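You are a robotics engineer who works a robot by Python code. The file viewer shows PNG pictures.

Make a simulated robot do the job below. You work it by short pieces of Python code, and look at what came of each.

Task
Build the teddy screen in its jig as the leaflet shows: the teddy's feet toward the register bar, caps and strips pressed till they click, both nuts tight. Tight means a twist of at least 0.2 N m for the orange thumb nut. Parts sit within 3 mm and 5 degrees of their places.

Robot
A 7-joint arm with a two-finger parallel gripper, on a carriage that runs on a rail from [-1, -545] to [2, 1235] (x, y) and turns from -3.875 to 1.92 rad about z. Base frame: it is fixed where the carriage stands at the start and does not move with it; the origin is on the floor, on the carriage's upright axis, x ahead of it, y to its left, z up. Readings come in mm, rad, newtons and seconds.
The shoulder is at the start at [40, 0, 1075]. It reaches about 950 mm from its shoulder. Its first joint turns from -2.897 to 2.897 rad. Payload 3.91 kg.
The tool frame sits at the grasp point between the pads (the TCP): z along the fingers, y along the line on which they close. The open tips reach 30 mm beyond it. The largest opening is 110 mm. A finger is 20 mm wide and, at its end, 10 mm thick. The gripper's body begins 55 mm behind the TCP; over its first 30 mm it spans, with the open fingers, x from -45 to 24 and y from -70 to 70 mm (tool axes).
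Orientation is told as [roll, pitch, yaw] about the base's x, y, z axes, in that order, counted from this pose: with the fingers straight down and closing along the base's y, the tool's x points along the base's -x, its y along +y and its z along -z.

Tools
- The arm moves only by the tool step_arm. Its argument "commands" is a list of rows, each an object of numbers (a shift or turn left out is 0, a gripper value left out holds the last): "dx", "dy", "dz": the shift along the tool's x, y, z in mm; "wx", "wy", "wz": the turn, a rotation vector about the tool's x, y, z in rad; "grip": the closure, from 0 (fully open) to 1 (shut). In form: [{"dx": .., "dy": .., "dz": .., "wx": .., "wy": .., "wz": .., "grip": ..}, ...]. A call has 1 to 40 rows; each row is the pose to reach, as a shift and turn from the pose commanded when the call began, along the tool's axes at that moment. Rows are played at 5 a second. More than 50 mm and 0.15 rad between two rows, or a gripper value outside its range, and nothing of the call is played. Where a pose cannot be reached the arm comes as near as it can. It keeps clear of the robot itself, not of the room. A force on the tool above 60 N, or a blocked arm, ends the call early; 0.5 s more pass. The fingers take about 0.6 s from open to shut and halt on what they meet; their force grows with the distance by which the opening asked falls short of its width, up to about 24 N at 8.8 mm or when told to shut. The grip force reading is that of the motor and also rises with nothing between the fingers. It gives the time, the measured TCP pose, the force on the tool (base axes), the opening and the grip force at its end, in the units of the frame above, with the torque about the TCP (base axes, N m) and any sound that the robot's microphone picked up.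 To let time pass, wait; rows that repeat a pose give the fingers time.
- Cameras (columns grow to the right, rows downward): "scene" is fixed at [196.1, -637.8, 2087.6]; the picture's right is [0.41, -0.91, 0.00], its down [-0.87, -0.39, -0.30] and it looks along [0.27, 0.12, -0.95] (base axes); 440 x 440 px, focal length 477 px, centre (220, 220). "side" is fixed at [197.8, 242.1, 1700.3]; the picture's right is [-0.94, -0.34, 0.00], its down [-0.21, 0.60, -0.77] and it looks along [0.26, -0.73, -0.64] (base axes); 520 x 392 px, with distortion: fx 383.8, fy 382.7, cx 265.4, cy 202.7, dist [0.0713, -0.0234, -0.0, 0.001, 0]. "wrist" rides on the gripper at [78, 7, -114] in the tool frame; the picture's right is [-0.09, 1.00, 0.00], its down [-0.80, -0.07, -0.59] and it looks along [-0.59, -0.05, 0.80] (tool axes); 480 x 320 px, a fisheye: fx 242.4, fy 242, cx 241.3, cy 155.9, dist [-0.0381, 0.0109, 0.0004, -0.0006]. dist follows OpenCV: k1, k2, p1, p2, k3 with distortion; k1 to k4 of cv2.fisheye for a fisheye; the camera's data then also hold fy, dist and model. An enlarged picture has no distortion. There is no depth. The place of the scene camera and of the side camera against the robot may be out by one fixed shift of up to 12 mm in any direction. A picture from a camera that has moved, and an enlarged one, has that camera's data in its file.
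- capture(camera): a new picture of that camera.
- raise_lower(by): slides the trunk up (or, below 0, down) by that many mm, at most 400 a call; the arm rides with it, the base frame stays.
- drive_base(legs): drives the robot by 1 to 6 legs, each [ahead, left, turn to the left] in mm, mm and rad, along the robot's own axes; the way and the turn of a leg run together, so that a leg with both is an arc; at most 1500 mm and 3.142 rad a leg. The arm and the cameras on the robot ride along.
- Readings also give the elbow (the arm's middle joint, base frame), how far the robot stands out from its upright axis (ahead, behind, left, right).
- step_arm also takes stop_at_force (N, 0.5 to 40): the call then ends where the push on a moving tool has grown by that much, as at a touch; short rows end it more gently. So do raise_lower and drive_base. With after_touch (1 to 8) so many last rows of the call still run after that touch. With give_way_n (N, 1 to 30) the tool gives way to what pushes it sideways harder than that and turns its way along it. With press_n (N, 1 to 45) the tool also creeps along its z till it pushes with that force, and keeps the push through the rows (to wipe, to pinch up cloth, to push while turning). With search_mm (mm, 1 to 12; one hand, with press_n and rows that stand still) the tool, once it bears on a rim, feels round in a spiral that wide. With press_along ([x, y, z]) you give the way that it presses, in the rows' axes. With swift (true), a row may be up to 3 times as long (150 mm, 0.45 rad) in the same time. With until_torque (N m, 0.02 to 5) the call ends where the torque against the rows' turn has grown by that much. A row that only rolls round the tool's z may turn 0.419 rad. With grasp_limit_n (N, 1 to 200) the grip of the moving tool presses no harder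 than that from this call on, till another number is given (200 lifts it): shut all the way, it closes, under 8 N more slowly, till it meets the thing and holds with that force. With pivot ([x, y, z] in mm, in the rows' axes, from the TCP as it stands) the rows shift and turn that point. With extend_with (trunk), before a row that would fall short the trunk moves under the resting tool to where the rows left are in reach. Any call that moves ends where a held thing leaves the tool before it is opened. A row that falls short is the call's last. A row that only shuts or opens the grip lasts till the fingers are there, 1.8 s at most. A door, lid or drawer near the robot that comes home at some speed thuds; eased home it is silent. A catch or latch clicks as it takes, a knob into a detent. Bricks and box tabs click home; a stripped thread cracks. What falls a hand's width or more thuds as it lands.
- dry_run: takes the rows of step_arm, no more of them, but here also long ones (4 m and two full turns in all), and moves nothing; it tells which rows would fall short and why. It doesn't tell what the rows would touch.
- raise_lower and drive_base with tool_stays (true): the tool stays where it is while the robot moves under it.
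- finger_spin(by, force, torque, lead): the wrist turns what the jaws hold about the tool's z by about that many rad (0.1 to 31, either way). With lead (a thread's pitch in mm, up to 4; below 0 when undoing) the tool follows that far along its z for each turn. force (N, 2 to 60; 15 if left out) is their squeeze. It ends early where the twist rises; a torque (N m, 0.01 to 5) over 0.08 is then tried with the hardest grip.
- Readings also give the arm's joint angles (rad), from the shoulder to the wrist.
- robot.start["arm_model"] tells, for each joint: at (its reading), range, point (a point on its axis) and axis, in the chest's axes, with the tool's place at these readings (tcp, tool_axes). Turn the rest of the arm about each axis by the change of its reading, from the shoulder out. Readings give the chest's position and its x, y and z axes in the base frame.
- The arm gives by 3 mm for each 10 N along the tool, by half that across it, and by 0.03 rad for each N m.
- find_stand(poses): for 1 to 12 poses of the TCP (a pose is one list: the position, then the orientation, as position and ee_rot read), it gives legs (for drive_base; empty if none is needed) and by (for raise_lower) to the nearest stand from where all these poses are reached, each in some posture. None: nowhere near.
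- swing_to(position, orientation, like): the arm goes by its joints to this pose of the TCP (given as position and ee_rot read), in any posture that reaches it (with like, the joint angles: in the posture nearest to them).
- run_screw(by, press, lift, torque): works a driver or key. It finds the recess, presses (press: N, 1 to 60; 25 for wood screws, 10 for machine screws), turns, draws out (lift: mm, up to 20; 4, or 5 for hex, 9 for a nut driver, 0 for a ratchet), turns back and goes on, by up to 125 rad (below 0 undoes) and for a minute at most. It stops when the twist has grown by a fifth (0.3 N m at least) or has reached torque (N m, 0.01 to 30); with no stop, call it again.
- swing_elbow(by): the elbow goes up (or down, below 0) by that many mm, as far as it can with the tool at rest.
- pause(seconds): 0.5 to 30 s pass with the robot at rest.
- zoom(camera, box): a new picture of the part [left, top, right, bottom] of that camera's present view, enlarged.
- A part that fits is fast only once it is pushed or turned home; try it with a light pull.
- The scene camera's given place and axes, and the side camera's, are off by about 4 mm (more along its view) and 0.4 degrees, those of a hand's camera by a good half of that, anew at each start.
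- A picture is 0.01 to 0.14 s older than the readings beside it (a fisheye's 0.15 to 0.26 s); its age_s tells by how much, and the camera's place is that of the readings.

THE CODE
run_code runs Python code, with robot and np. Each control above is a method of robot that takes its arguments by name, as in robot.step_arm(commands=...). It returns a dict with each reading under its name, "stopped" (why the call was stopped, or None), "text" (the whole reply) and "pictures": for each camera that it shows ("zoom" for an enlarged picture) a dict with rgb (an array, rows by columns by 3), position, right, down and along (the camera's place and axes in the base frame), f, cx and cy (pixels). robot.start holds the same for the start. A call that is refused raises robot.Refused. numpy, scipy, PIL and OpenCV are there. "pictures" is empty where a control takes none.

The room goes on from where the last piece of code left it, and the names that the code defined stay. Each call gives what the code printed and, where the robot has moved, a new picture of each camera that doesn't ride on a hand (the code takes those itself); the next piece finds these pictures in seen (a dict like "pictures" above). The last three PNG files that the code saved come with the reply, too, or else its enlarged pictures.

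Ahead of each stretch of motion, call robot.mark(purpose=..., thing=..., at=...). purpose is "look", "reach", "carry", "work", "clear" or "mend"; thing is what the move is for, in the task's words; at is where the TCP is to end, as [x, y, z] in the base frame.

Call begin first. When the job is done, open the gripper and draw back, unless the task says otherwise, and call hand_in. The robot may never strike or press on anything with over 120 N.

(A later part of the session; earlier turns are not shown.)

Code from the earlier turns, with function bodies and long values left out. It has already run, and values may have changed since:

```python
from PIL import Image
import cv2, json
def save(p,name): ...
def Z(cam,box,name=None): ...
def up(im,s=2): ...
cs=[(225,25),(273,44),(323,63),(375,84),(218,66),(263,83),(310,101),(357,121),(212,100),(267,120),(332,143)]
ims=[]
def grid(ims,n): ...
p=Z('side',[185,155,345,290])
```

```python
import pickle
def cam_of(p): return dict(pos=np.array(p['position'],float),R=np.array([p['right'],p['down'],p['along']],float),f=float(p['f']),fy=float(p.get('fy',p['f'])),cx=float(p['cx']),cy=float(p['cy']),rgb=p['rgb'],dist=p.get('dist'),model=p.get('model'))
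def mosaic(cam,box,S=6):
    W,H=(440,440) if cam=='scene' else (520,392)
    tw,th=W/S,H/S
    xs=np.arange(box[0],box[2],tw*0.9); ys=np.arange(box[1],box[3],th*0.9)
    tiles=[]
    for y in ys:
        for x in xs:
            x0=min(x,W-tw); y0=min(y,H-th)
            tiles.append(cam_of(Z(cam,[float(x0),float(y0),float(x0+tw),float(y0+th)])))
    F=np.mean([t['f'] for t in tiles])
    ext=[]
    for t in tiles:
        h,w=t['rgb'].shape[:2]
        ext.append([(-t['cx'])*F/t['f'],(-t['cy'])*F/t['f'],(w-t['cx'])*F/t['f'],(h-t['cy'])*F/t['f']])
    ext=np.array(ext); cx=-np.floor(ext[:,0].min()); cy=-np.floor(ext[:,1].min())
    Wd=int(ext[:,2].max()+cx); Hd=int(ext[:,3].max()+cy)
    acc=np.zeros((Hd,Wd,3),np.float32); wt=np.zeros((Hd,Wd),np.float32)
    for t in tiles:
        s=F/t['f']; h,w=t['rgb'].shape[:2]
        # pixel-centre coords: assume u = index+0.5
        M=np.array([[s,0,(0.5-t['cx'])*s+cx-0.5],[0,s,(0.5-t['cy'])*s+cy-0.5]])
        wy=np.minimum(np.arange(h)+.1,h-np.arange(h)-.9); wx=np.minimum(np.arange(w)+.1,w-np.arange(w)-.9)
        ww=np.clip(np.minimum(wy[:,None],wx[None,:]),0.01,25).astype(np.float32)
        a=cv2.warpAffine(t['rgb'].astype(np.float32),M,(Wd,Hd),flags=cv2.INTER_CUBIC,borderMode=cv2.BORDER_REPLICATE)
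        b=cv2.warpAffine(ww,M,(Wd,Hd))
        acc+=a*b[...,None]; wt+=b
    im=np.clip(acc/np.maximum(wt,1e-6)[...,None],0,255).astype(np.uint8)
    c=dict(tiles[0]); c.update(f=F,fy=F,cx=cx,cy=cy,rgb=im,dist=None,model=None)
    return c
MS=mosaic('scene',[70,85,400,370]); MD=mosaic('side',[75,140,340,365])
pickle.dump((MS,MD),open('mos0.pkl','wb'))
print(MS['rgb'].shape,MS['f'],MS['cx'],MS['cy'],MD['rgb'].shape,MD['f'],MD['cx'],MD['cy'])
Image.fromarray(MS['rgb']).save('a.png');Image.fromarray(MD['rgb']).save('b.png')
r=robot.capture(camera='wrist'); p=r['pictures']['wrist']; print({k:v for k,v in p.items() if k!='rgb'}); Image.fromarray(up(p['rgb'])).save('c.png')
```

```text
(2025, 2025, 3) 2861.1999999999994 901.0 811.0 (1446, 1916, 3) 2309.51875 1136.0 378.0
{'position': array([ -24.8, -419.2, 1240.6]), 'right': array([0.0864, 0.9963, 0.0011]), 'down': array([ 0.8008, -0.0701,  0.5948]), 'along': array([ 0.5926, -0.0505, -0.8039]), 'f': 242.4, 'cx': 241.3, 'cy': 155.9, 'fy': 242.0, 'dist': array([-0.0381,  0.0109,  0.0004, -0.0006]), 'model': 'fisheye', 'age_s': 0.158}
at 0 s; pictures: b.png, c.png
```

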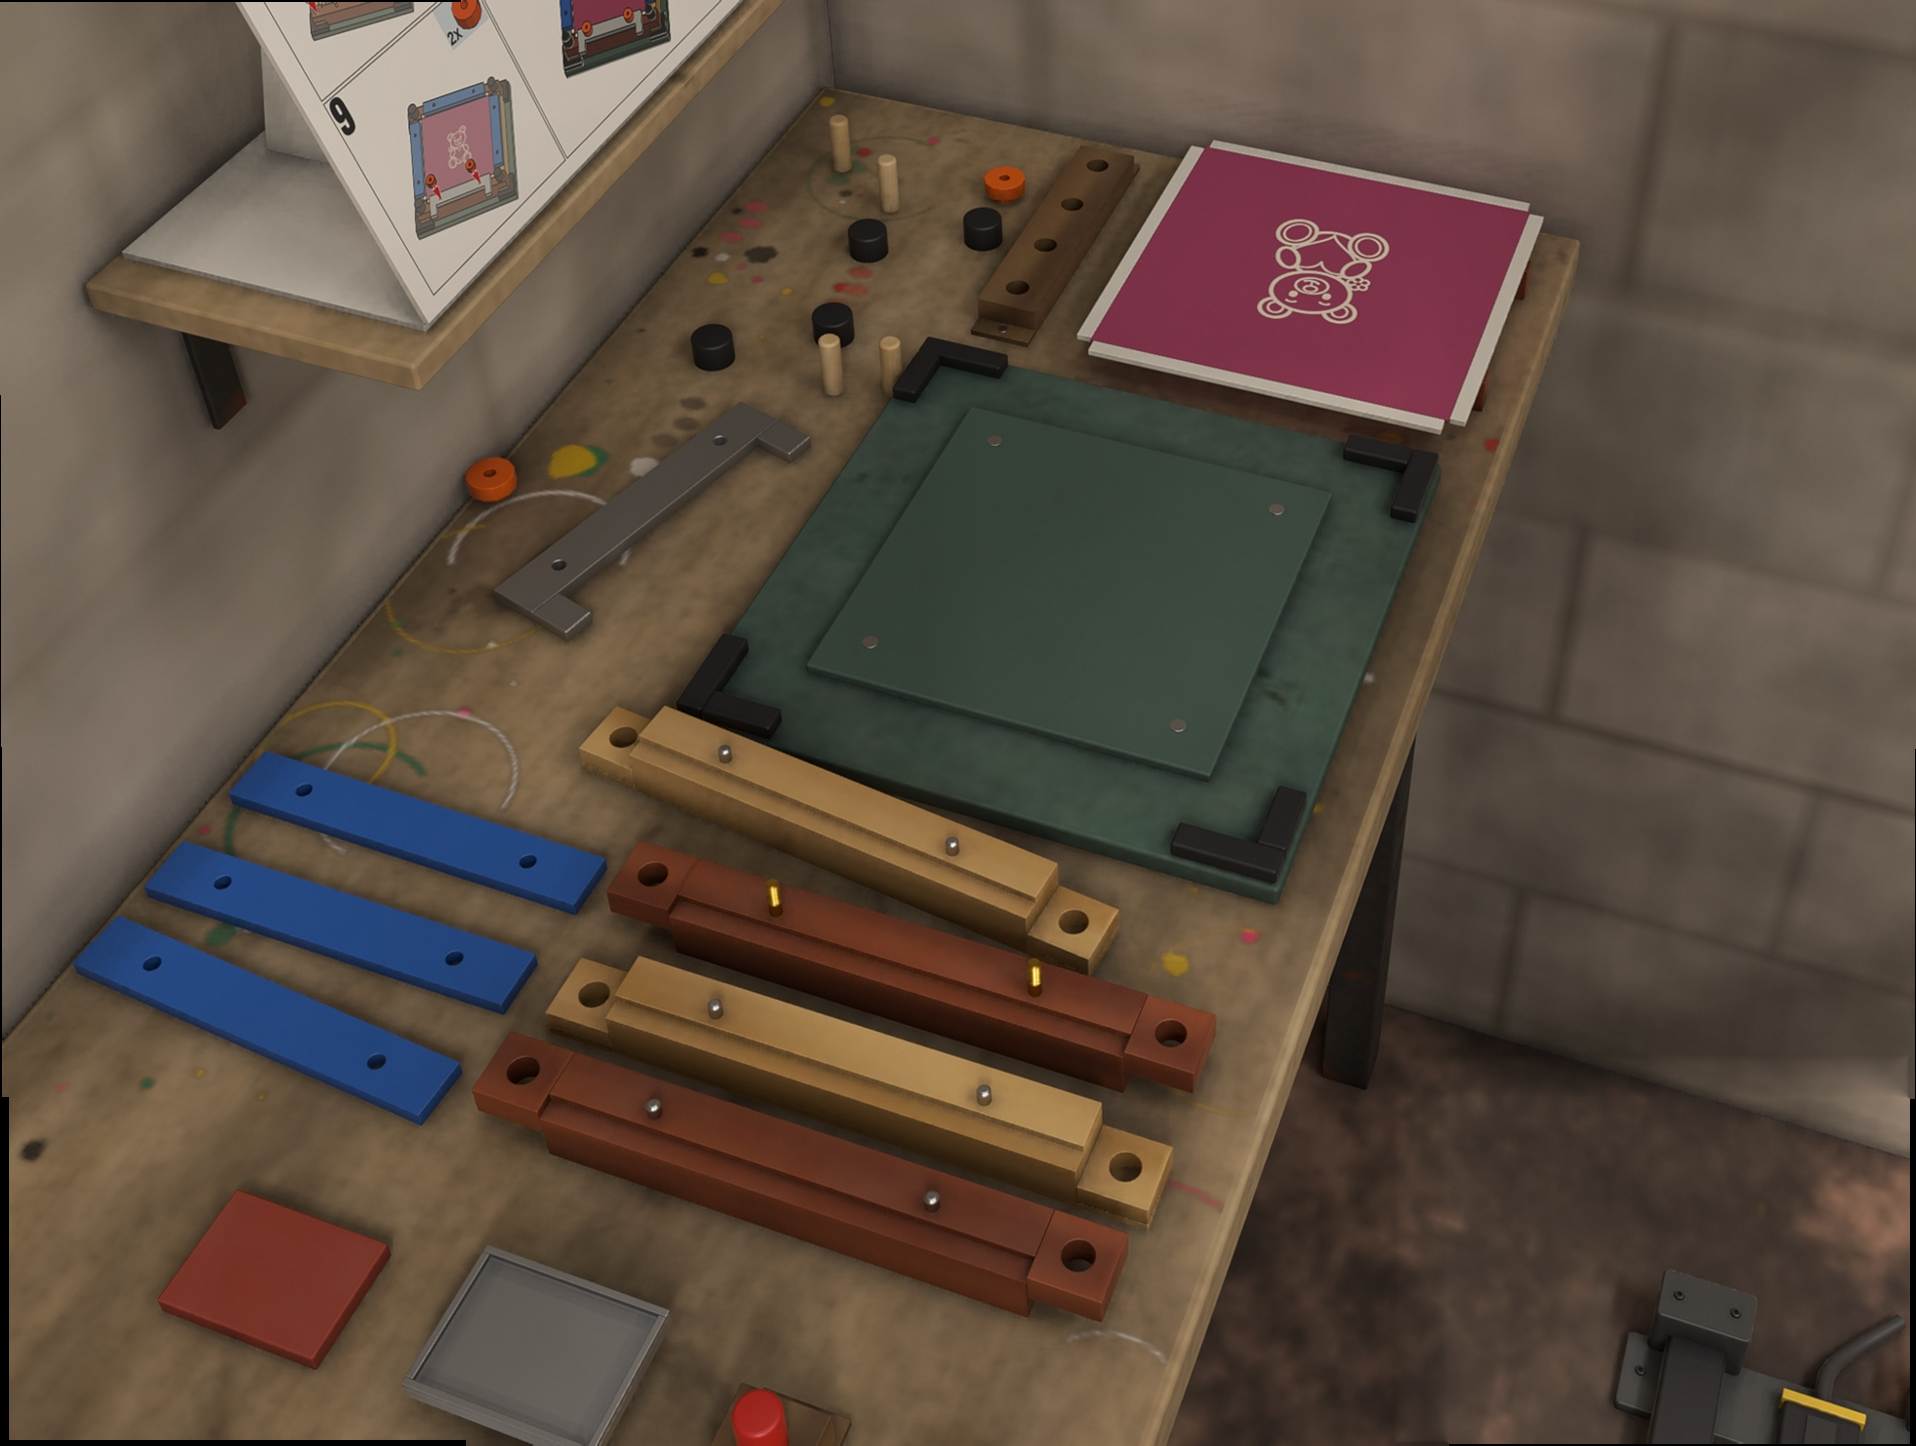

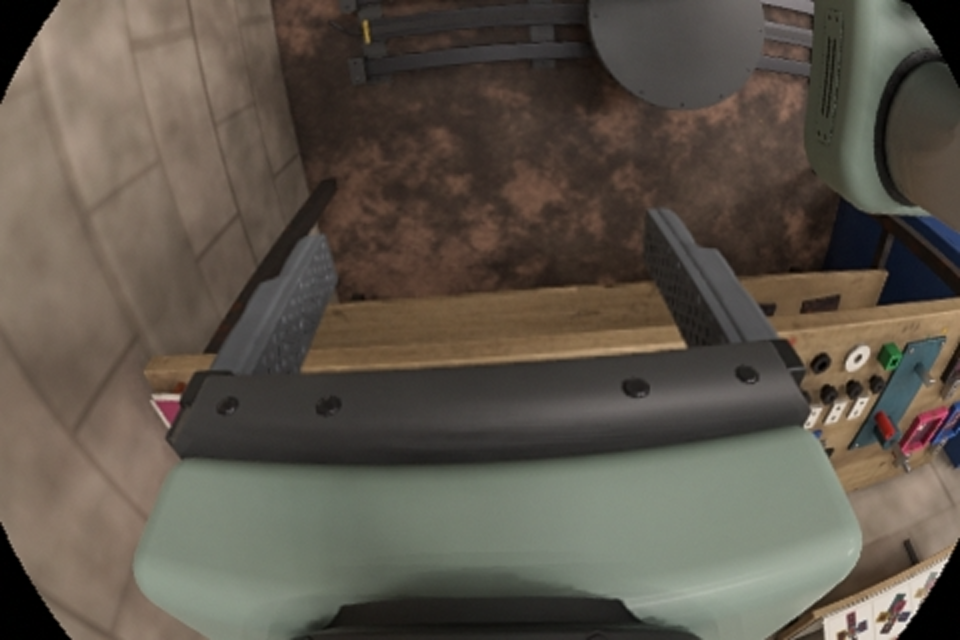

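View /workdir/runs/start0/a.png

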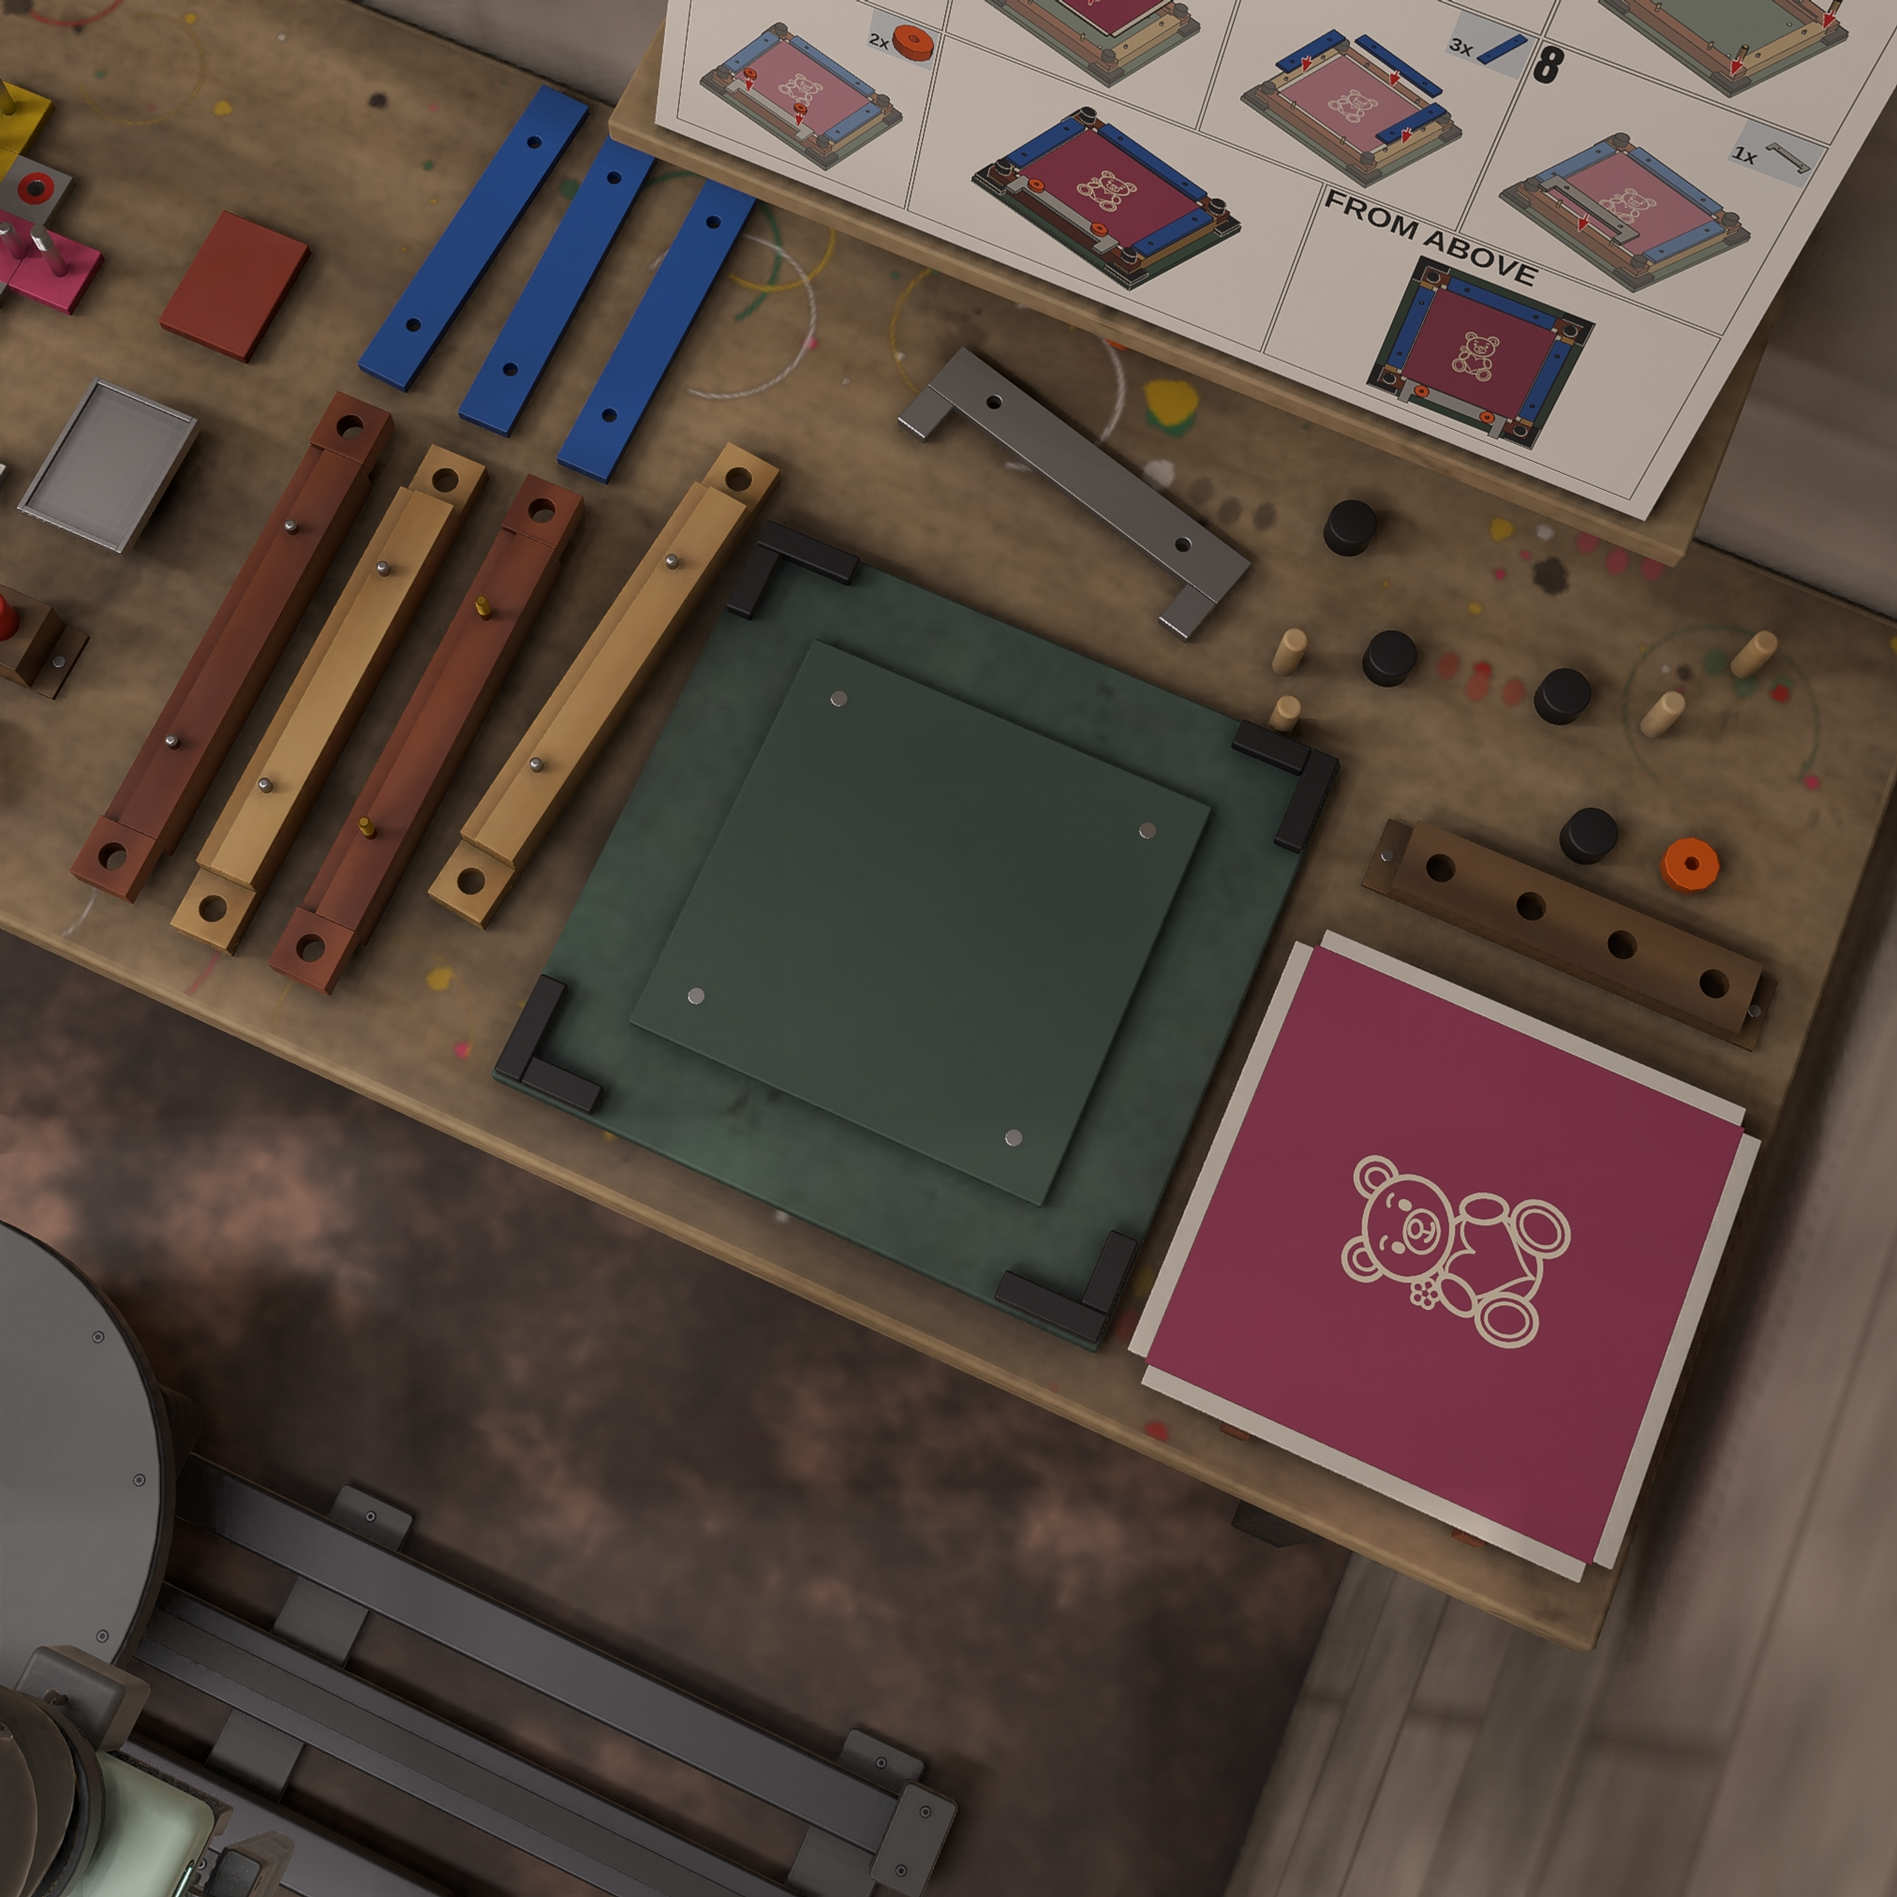

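```python
from scipy.spatial.transform import Rotation as Rot
from scipy.optimize import least_squares
np.set_printoptions(precision=2,suppress=True,linewidth=160)
def proj(c,P):
    P=np.asarray(P,float); q=(P-c['pos'])@c['R'].T
    x=q[...,0]/q[...,2]; y=q[...,1]/q[...,2]
    if c.get('model')=='fisheye':
        r=np.hypot(q[...,0],q[...,1]); th=np.arctan2(r,q[...,2]); k=c['dist']
        td=th*(1+k[0]*th**2+k[1]*th**4+k[2]*th**6+k[3]*th**8)
        x=q[...,0]/np.maximum(r,1e-9)*td; y=q[...,1]/np.maximum(r,1e-9)*td
    elif c.get('dist') is not None and len(c['dist'])==5:
        k=c['dist']; r2=x*x+y*y; s=1+k[0]*r2+k[1]*r2**2+k[4]*r2**3
        x,y=x*s+2*k[2]*x*y+k[3]*(r2+2*x*x), y*s+k[2]*(r2+2*y*y)+2*k[3]*x*y
    return np.stack([c['f']*x+c['cx'],c['fy']*y+c['cy']],-1)
def ray(c,uv):
    x=(uv[0]-c['cx'])/c['f']; y=(uv[1]-c['cy'])/c['fy']
    if c.get('model')=='fisheye':
        td=np.hypot(x,y); k=c['dist']; th=td
        for i in range(20): th=td/(1+k[0]*th**2+k[1]*th**4+k[2]*th**6+k[3]*th**8)
        d=np.array([x/max(td,1e-9)*np.sin(th),y/max(td,1e-9)*np.sin(th),np.cos(th)])
    else: d=np.array([x,y,1.])
    d=np.linalg.solve(c['R'],d); return d/np.linalg.norm(d)
def onz(c,uv,z):
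    d=ray(c,uv); return c['pos']+d*(z-c['pos'][2])/d[2]
def tri(obs):
    A=np.zeros((3,3));b=np.zeros(3)
    for c,uv in obs:
        d=ray(c,uv); M=np.eye(3)-np.outer(d,d); A+=M; b+=M@c['pos']
    P=np.linalg.solve(A,b)
    e=[np.linalg.norm(np.cross(P-c['pos'],ray(c,uv))) for c,uv in obs]
    return P,np.array(e)
k=2025/1932
M={'js1':((854,711),(870,642)),'js2':((1168,846),(994,441)),'js3':((1032,1158),(1276,509)),'js4':((709,1014),(1178,725)),
'L1a':((752,488),(624,737)),'L1b':((479,897),(1074,922)),'D1a':((551,520),(653,874)),'D1b':((316,965),(1171,1033)),
'L2a':((453,489),(594,994)),'L2b':((216,925),(1125,1167)),'D2a':((356,434),(523,1070)),'D2b':((114,872),(1078,1255)),
'S1a':((726,226),(304,790)),'S1b':((620,423),(528,861)),'S2a':((625,181),(222,882)),'S2b':((519,376),(454,958)),'S3a':((544,145),(152,963)),'S3b':((421,331),(376,1061)),
'Ra':((1012,409),(559,565)),'Rb':((1205,554),(720,440)),'N1':((1723,879),(1004,178)),
'r1':((1467,884),(1017,288)),'r2':((1559,922),(1045,244)),'r3':((1652,962),(1072,204)),'r4':((1746,1001),(1097,166)),
'sc1':((1337,966),(1092,341)),'sc2':((1775,1152),(1204,148)),'sc3':((1623,1591),(1528,212)),'sc4':((1168,1387),(1446,420)),
'p1':((1318,651),(829,341)),'p2':((1312,720),(890,344)),'p3':((1703,716),(887,160)),'p4':((1797,654),(839,121)),
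't1':((470,1069),(1249,936)),'t2':((1177,1456),(1492,444)),'t3':((1846,797),(934,141)),'t4':((826,349),(464,712)),'t5':((385,102),(33,1150)),
'sh':((620,128),(417,365)),'lf':((668,125),(424,323))}
M={n:((np.array(a)+.5)*k,np.array(b)+.5) for n,(a,b) in M.items()}
for n,(a,b) in M.items():
    P,e=tri([(MS,a),(MD,b)]); print(n,P,e)
```

```text
js1 [ 580.68 -465.54  869.03] [10.16 10.16]
js2 [ 580.25 -625.93  869.13] [10.47 10.47]
js3 [ 420.   -625.84  869.7 ] [9.97 9.97]
js4 [ 420.14 -465.7   869.22] [9.6 9.6]
L1a [ 666.19 -372.36  865.08] [10.4 10.4]
L1b [ 427.17 -344.44  865.33] [9.45 9.45]
D1a [ 605.92 -295.05  880.38] [10.21 10.21]
D1b [ 365.36 -295.08  880.33] [9.15 9.15]
L2a [ 606.23 -240.    864.93] [10.29 10.29]
L2b [ 365.5  -239.72  864.71] [9.27 9.27]
D2a [ 607.53 -189.14  880.08] [9.98 9.98]
D2b [ 366.52 -189.97  879.71] [9.25 9.25]
S1a [ 794.2  -297.82  857.95] [11.07 11.07]
S1b [ 673.83 -296.78  858.32] [10.61 10.61]
S2a [ 796.6  -240.01  858.  ] [11.32 11.32]
S2b [ 676.48 -239.83  857.84] [10.62 10.62]
S3a [ 798.35 -193.18  857.66] [11.2 11.2]
S3b [ 678.81 -184.04  857.38] [10.67 10.67]
Ra [ 760.01 -469.97  858.25] [10.82 10.82]
Rb [ 727.36 -586.04  858.67] [10.77 10.77]
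N1 [ 673.01 -867.44  863.67] [10.78 10.78]
r1 [ 620.5  -759.25  867.66] [10.58 10.58]
r2 [ 620.34 -804.16  868.96] [10.55 10.55]
r3 [ 620.21 -849.65  868.3 ] [10.59 10.59]
r4 [ 620.68 -895.11  867.42] [10.53 10.53]
sc1 [ 557.3  -717.9   875.87] [10.73 10.73]
sc2 [ 558.98 -927.54  874.5 ] [11.54 11.54]
sc3 [ 351.49 -928.27  875.56] [9.87 9.87]
sc4 [ 351.35 -719.24  876.21] [10.24 10.24]
p1 [ 691.21 -654.    887.4 ] [10.45 10.45]
p2 [ 658.41 -663.96  886.77] [10.33 10.33]
p3 [ 734.8  -829.    887.47] [10.82 10.82]
p4 [ 782.1  -859.28  886.97] [10.79 10.79]
t1 [ 355.09 -374.06  850.72] [9.54 9.54]
t2 [ 327.69 -735.82  852.38] [9.64 9.64]
t3 [ 740.84 -910.43  849.15] [10.83 10.83]
t4 [ 755.74 -370.88  850.39] [10.9 10.9]
t5 [ 790.71 -104.45  849.94] [10.94 10.94]
sh [ 683.89 -316.29 1131.79] [9.22 9.22]
lf [ 690.91 -334.48 1136.78] [9.73 9.73]
at 0 s; pictures: none, as the robot has not moved
```

```python
def adj(c,d):
    c=dict(c); R=c['R']; U,_,Vt=np.linalg.svd(R); R=U@Vt
    c['pos']=c['pos']+d[:3]; c['R']=R@Rot.from_rotvec(d[3:6]).as_matrix().T
    return c
names=[n for n in M if n not in('sh','lf')]
P0=np.array([tri([(MS,M[n][0]),(MD,M[n][1])])[0] for n in names])
ix={n:i for i,n in enumerate(names)}
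def res(x):
    a=adj(MS,x[:6]); b=adj(MD,x[6:12]); P=x[12:].reshape(-1,3)
    r=[(proj(a,P)-np.array([M[n][0] for n in names])).ravel(),(proj(b,P)-np.array([M[n][1] for n in names])).ravel()]
    r+= [x[:3]/8,x[6:9]/8,x[3:6]/0.005,x[9:12]/0.005]
    for g in (['js1','js2','js3','js4'],['L1a','L1b','L2a','L2b'],['D1a','D1b','D2a','D2b'],['S1a','S1b','S2a','S2b','S3a','S3b'],['t1','t2','t3','t4','t5'],['p1','p2','p3','p4']):
        z=P[[ix[n] for n in g],2]; r.append((z-z.mean())/0.2)
    for a_,b_,L in [('L1a','L1b',240),('L2a','L2b',240),('D1a','D1b',240),('D2a','D2b',240),('S1a','S1b',120),('S2a','S2b',120),('S3a','S3b',120)]:
        r.append([(np.linalg.norm(P[ix[a_]]-P[ix[b_]])-L)/0.2])
    return np.concatenate(r)
s=least_squares(res,np.r_[np.zeros(12),P0.ravel()],x_scale=np.r_[[1,1,1,.001,.001,.001]*2,np.ones(P0.size)])
dS,dD=s.x[:6].copy(),s.x[6:12].copy(); print(dS[:3],np.degrees(dS[3:]),dD[:3],np.degrees(dD[3:]),np.sqrt(np.mean(s.fun**2)))
CS=adj(MS,dS);CD=adj(MD,dD)
for n,P in zip(names,s.x[12:].reshape(-1,3)): print(n,P)
def ortho(c,z,xr,yr,s=2,grid=0,gain=1.0):
    # picture: up = +x, left = +y
    xs=xr[1]-(np.arange(int((xr[1]-xr[0])*s))+.5)/s; ys=yr[1]-(np.arange(int((yr[1]-yr[0])*s))+.5)/s
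    X,Y=np.meshgrid(xs,ys,indexing='ij'); uv=proj(c,np.stack([X,Y,X*0+z],-1))-0.5
    im=cv2.remap(c['rgb'],uv[...,0].astype(np.float32),uv[...,1].astype(np.float32),cv2.INTER_CUBIC)
    if gain!=1: im=(255*np.clip(im/255.,0,1)**(1/gain)).astype(np.uint8)
    if grid:
        o=im.copy()
        for x in np.arange(np.ceil(xr[0]/grid)*grid,xr[1],grid):
            v=int((xr[1]-x)*s); cv2.line(o,(0,v),(im.shape[1],v),(0,255,255),1); cv2.putText(im,'%d'%x,(2,v-2),0,.4,(255,255,0),1);cv2.putText(o,'%d'%x,(2,v-2),0,.4,(255,255,0),1)
        for y in np.arange(np.ceil(yr[0]/grid)*grid,yr[1],grid):
            u=int((yr[1]-y)*s); cv2.line(o,(u,0),(u,im.shape[0]),(0,255,255),1); cv2.putText(im,'%d'%y,(u+2,12),0,.4,(255,255,0),1);cv2.putText(o,'%d'%y,(u+2,12),0,.4,(255,255,0),1)
        im=cv2.addWeighted(im,.75,o,.25,0)
    return im
def sv(im,n): Image.fromarray(im).save(n)
sv(ortho(CS,850,(280,860),(-1000,-140),2,50),'a.png'); sv(ortho(CD,850,(280,860),(-1000,-140),2,50),'b.png')
```

```text
[ 4.06 -0.88  4.04] [ 0.23 -0.31  0.08] [-4.06  0.88 -4.04] [-0.18  0.08 -0.16] 0.32725087078757004
js1 [ 581.08 -462.85  874.19]
js2 [ 580.55 -622.96  874.19]
js3 [ 420.83 -622.49  874.19]
js4 [ 421.   -462.47  874.18]
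L1a [ 666.24 -370.07  870.83]
L1b [ 427.96 -341.38  870.83]
D1a [ 606.23 -292.77  886.01]
D1b [ 366.26 -291.89  886.02]
L2a [ 606.45 -237.83  870.84]
L2b [ 366.46 -236.67  870.84]
D2a [ 607.56 -187.13  886.04]
D2b [ 367.52 -187.07  886.03]
S1a [ 794.02 -296.11  863.81]
S1b [ 674.03 -294.74  863.83]
S2a [ 796.52 -238.45  863.82]
S2b [ 676.52 -237.89  863.81]
S3a [ 798.22 -191.75  863.79]
S3b [ 678.62 -182.22  863.8 ]
Ra [ 759.84 -467.75  863.99]
Rb [ 727.19 -583.44  864.35]
N1 [ 672.67 -863.83  869.5 ]
r1 [ 620.56 -756.    872.99]
r2 [ 620.35 -800.77  874.35]
r3 [ 620.16 -846.1   873.78]
r4 [ 620.58 -891.36  873.03]
sc1 [ 557.56 -714.73  880.74]
sc2 [ 558.74 -923.8   879.58]
sc3 [ 352.46 -924.36  879.69]
sc4 [ 352.26 -715.72  880.17]
p1 [ 691.17 -651.26  892.74]
p2 [ 658.24 -660.94  892.7 ]
p3 [ 734.49 -825.9   892.76]
p4 [ 781.48 -856.01  892.75]
t1 [ 356.16 -370.69  856.22]
t2 [ 328.89 -732.19  856.24]
t3 [ 739.87 -906.33  856.2 ]
t4 [ 755.61 -368.86  856.22]
t5 [ 790.45 -103.26  856.22]
at 0 s; pictures: a.png, b.png
```

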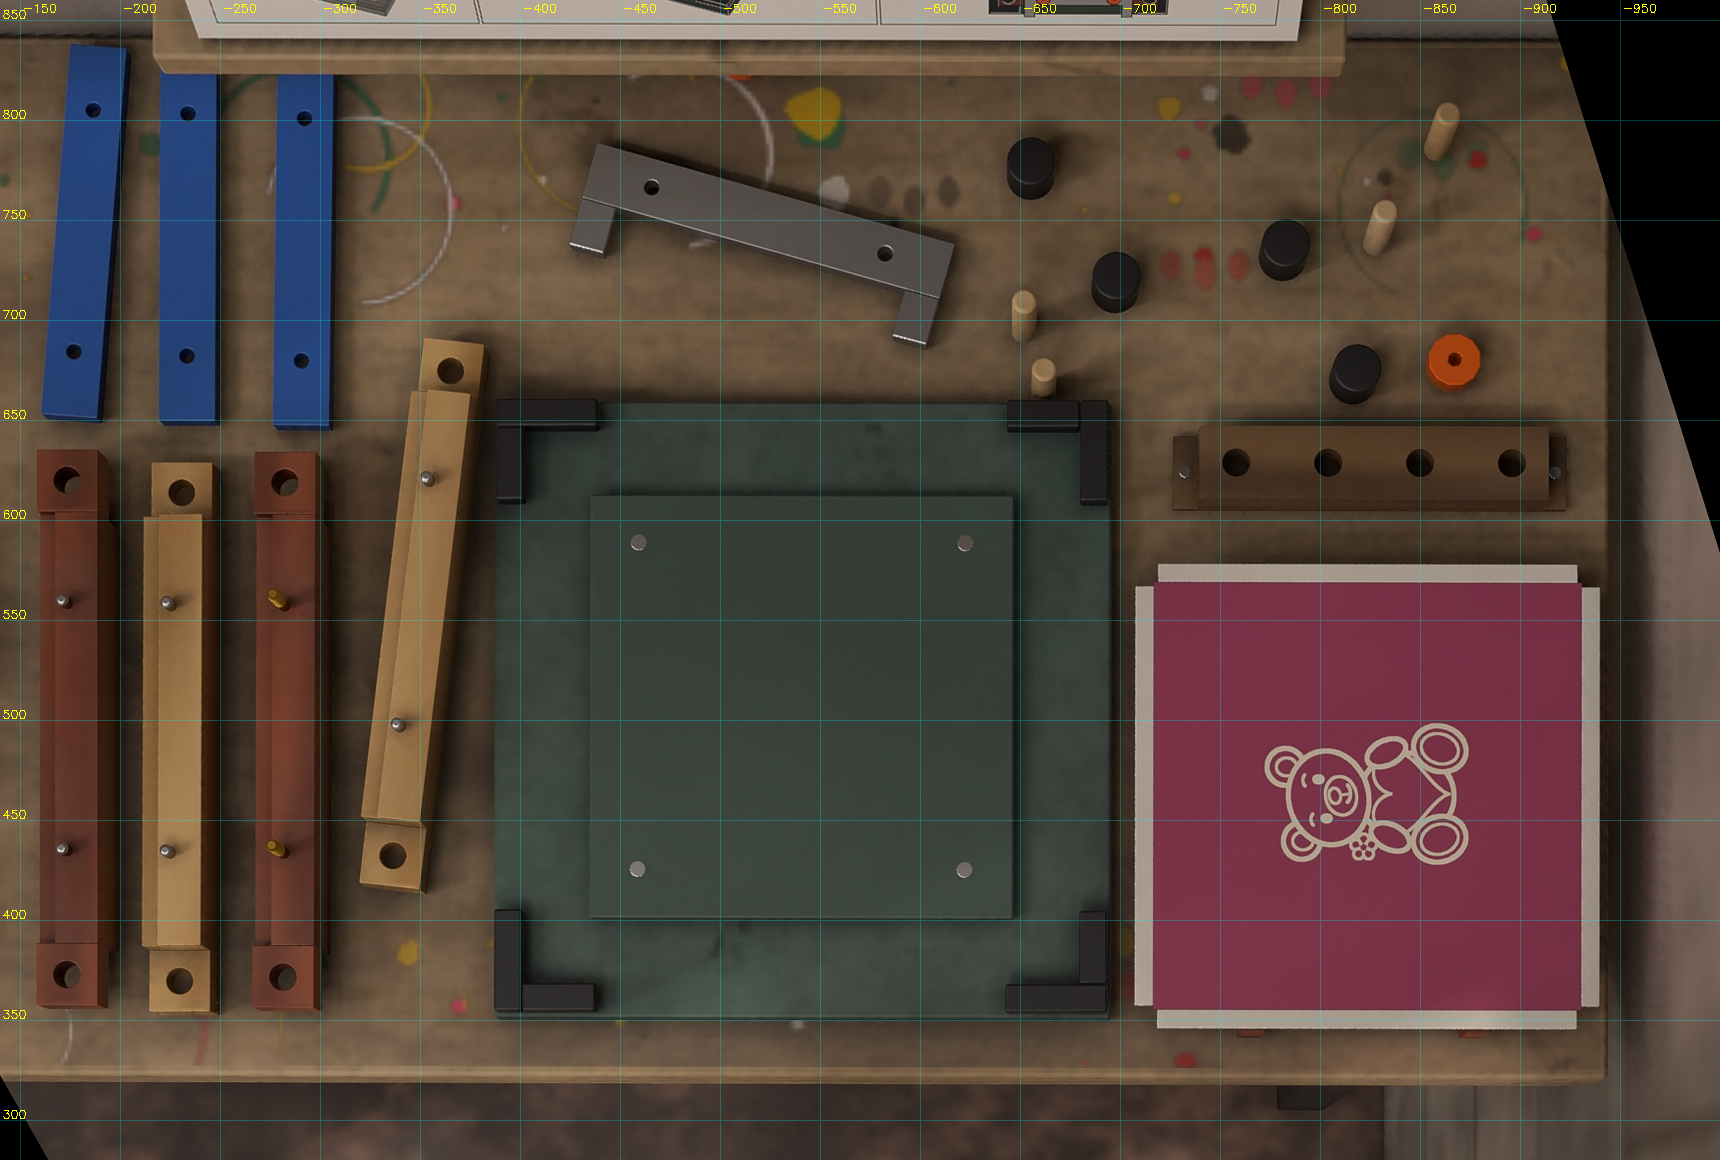

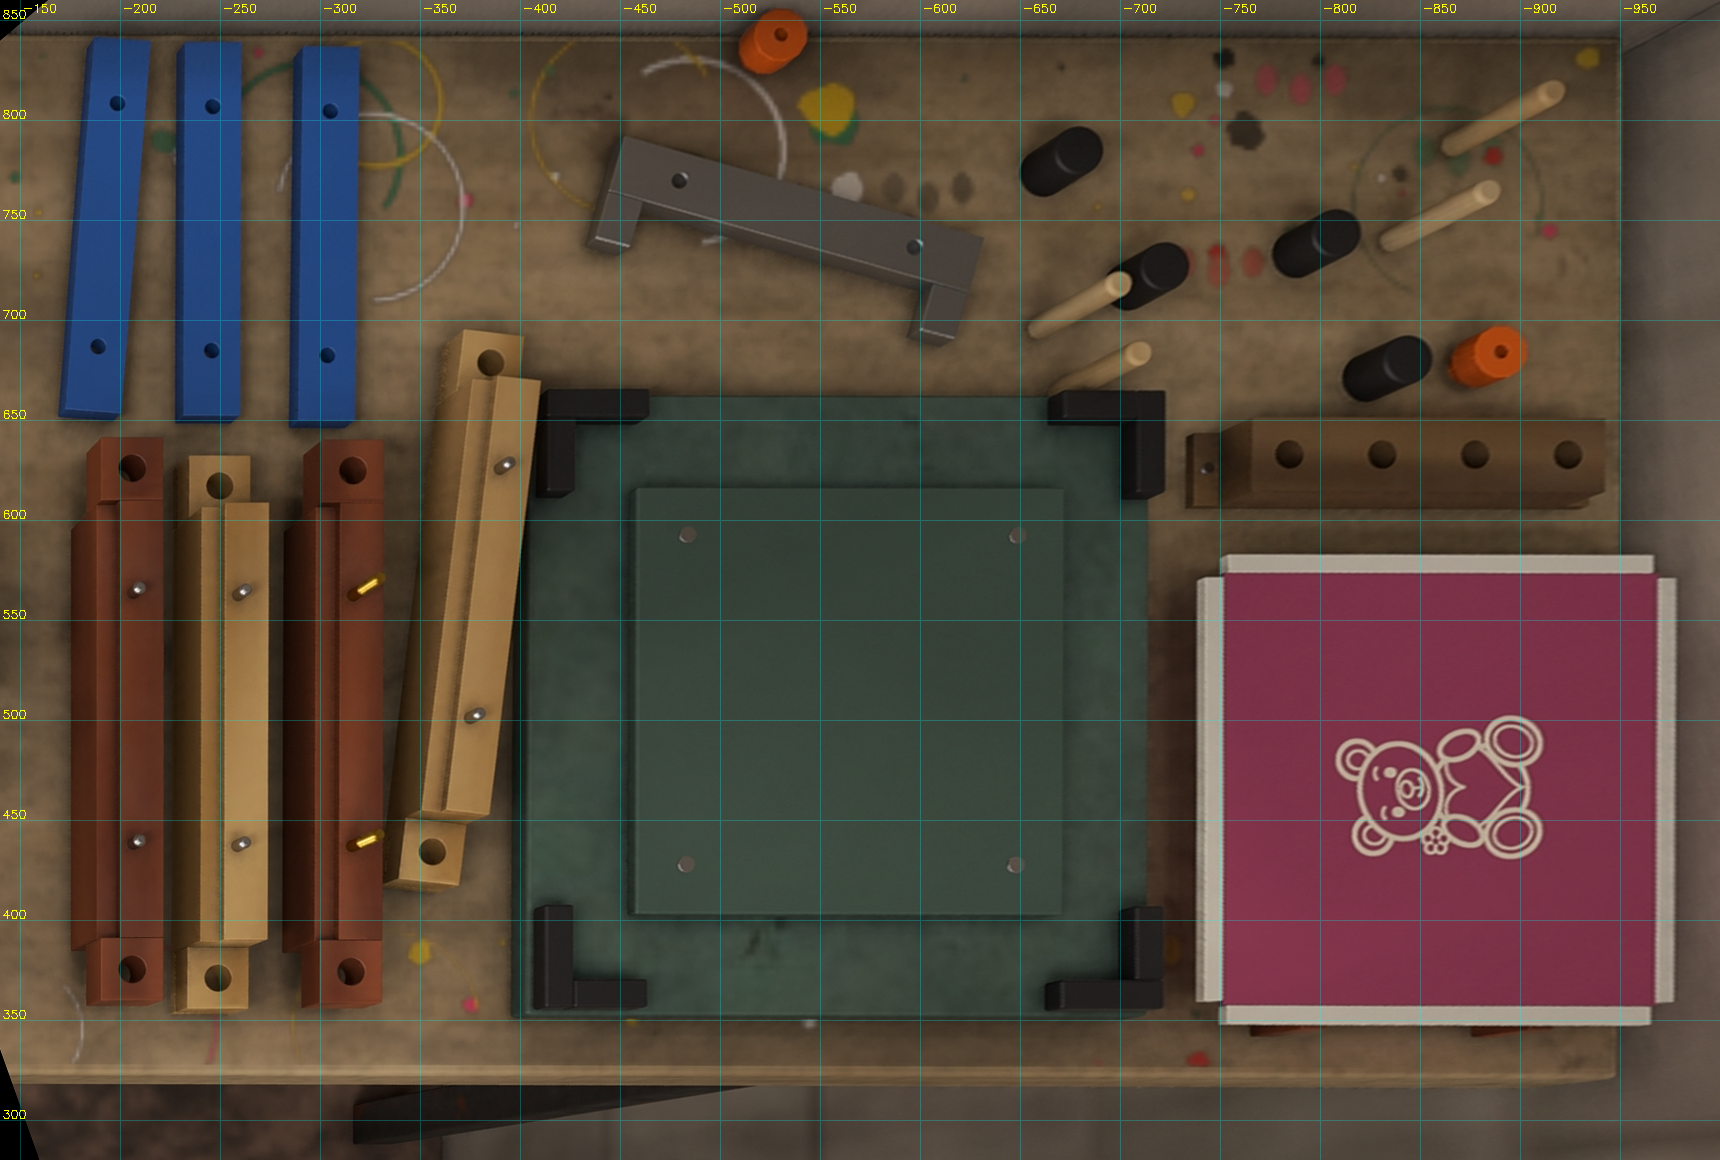

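```python
def orth2(z,xr,yr,s,grid,cams=None,gain=1.3,ax=1):
    ims=[ortho(c,z,xr,yr,s,grid,gain) for c in (cams or (CS,CD))]
    return np.concatenate(ims,ax)
sv(np.vstack([orth2(886,(345,450),(-320,-160),5,10),orth2(886,(530,635),(-320,-160),5,10)]),'a.png')
sv(orth2(863.8,(630,840),(-320,-160),5,10),'b.png')
sv(orth2(864,(670,800),(-630,-410),6,10,ax=0),'c.png')
```

```text
at 0 s; pictures: a.png, b.png, c.png
```

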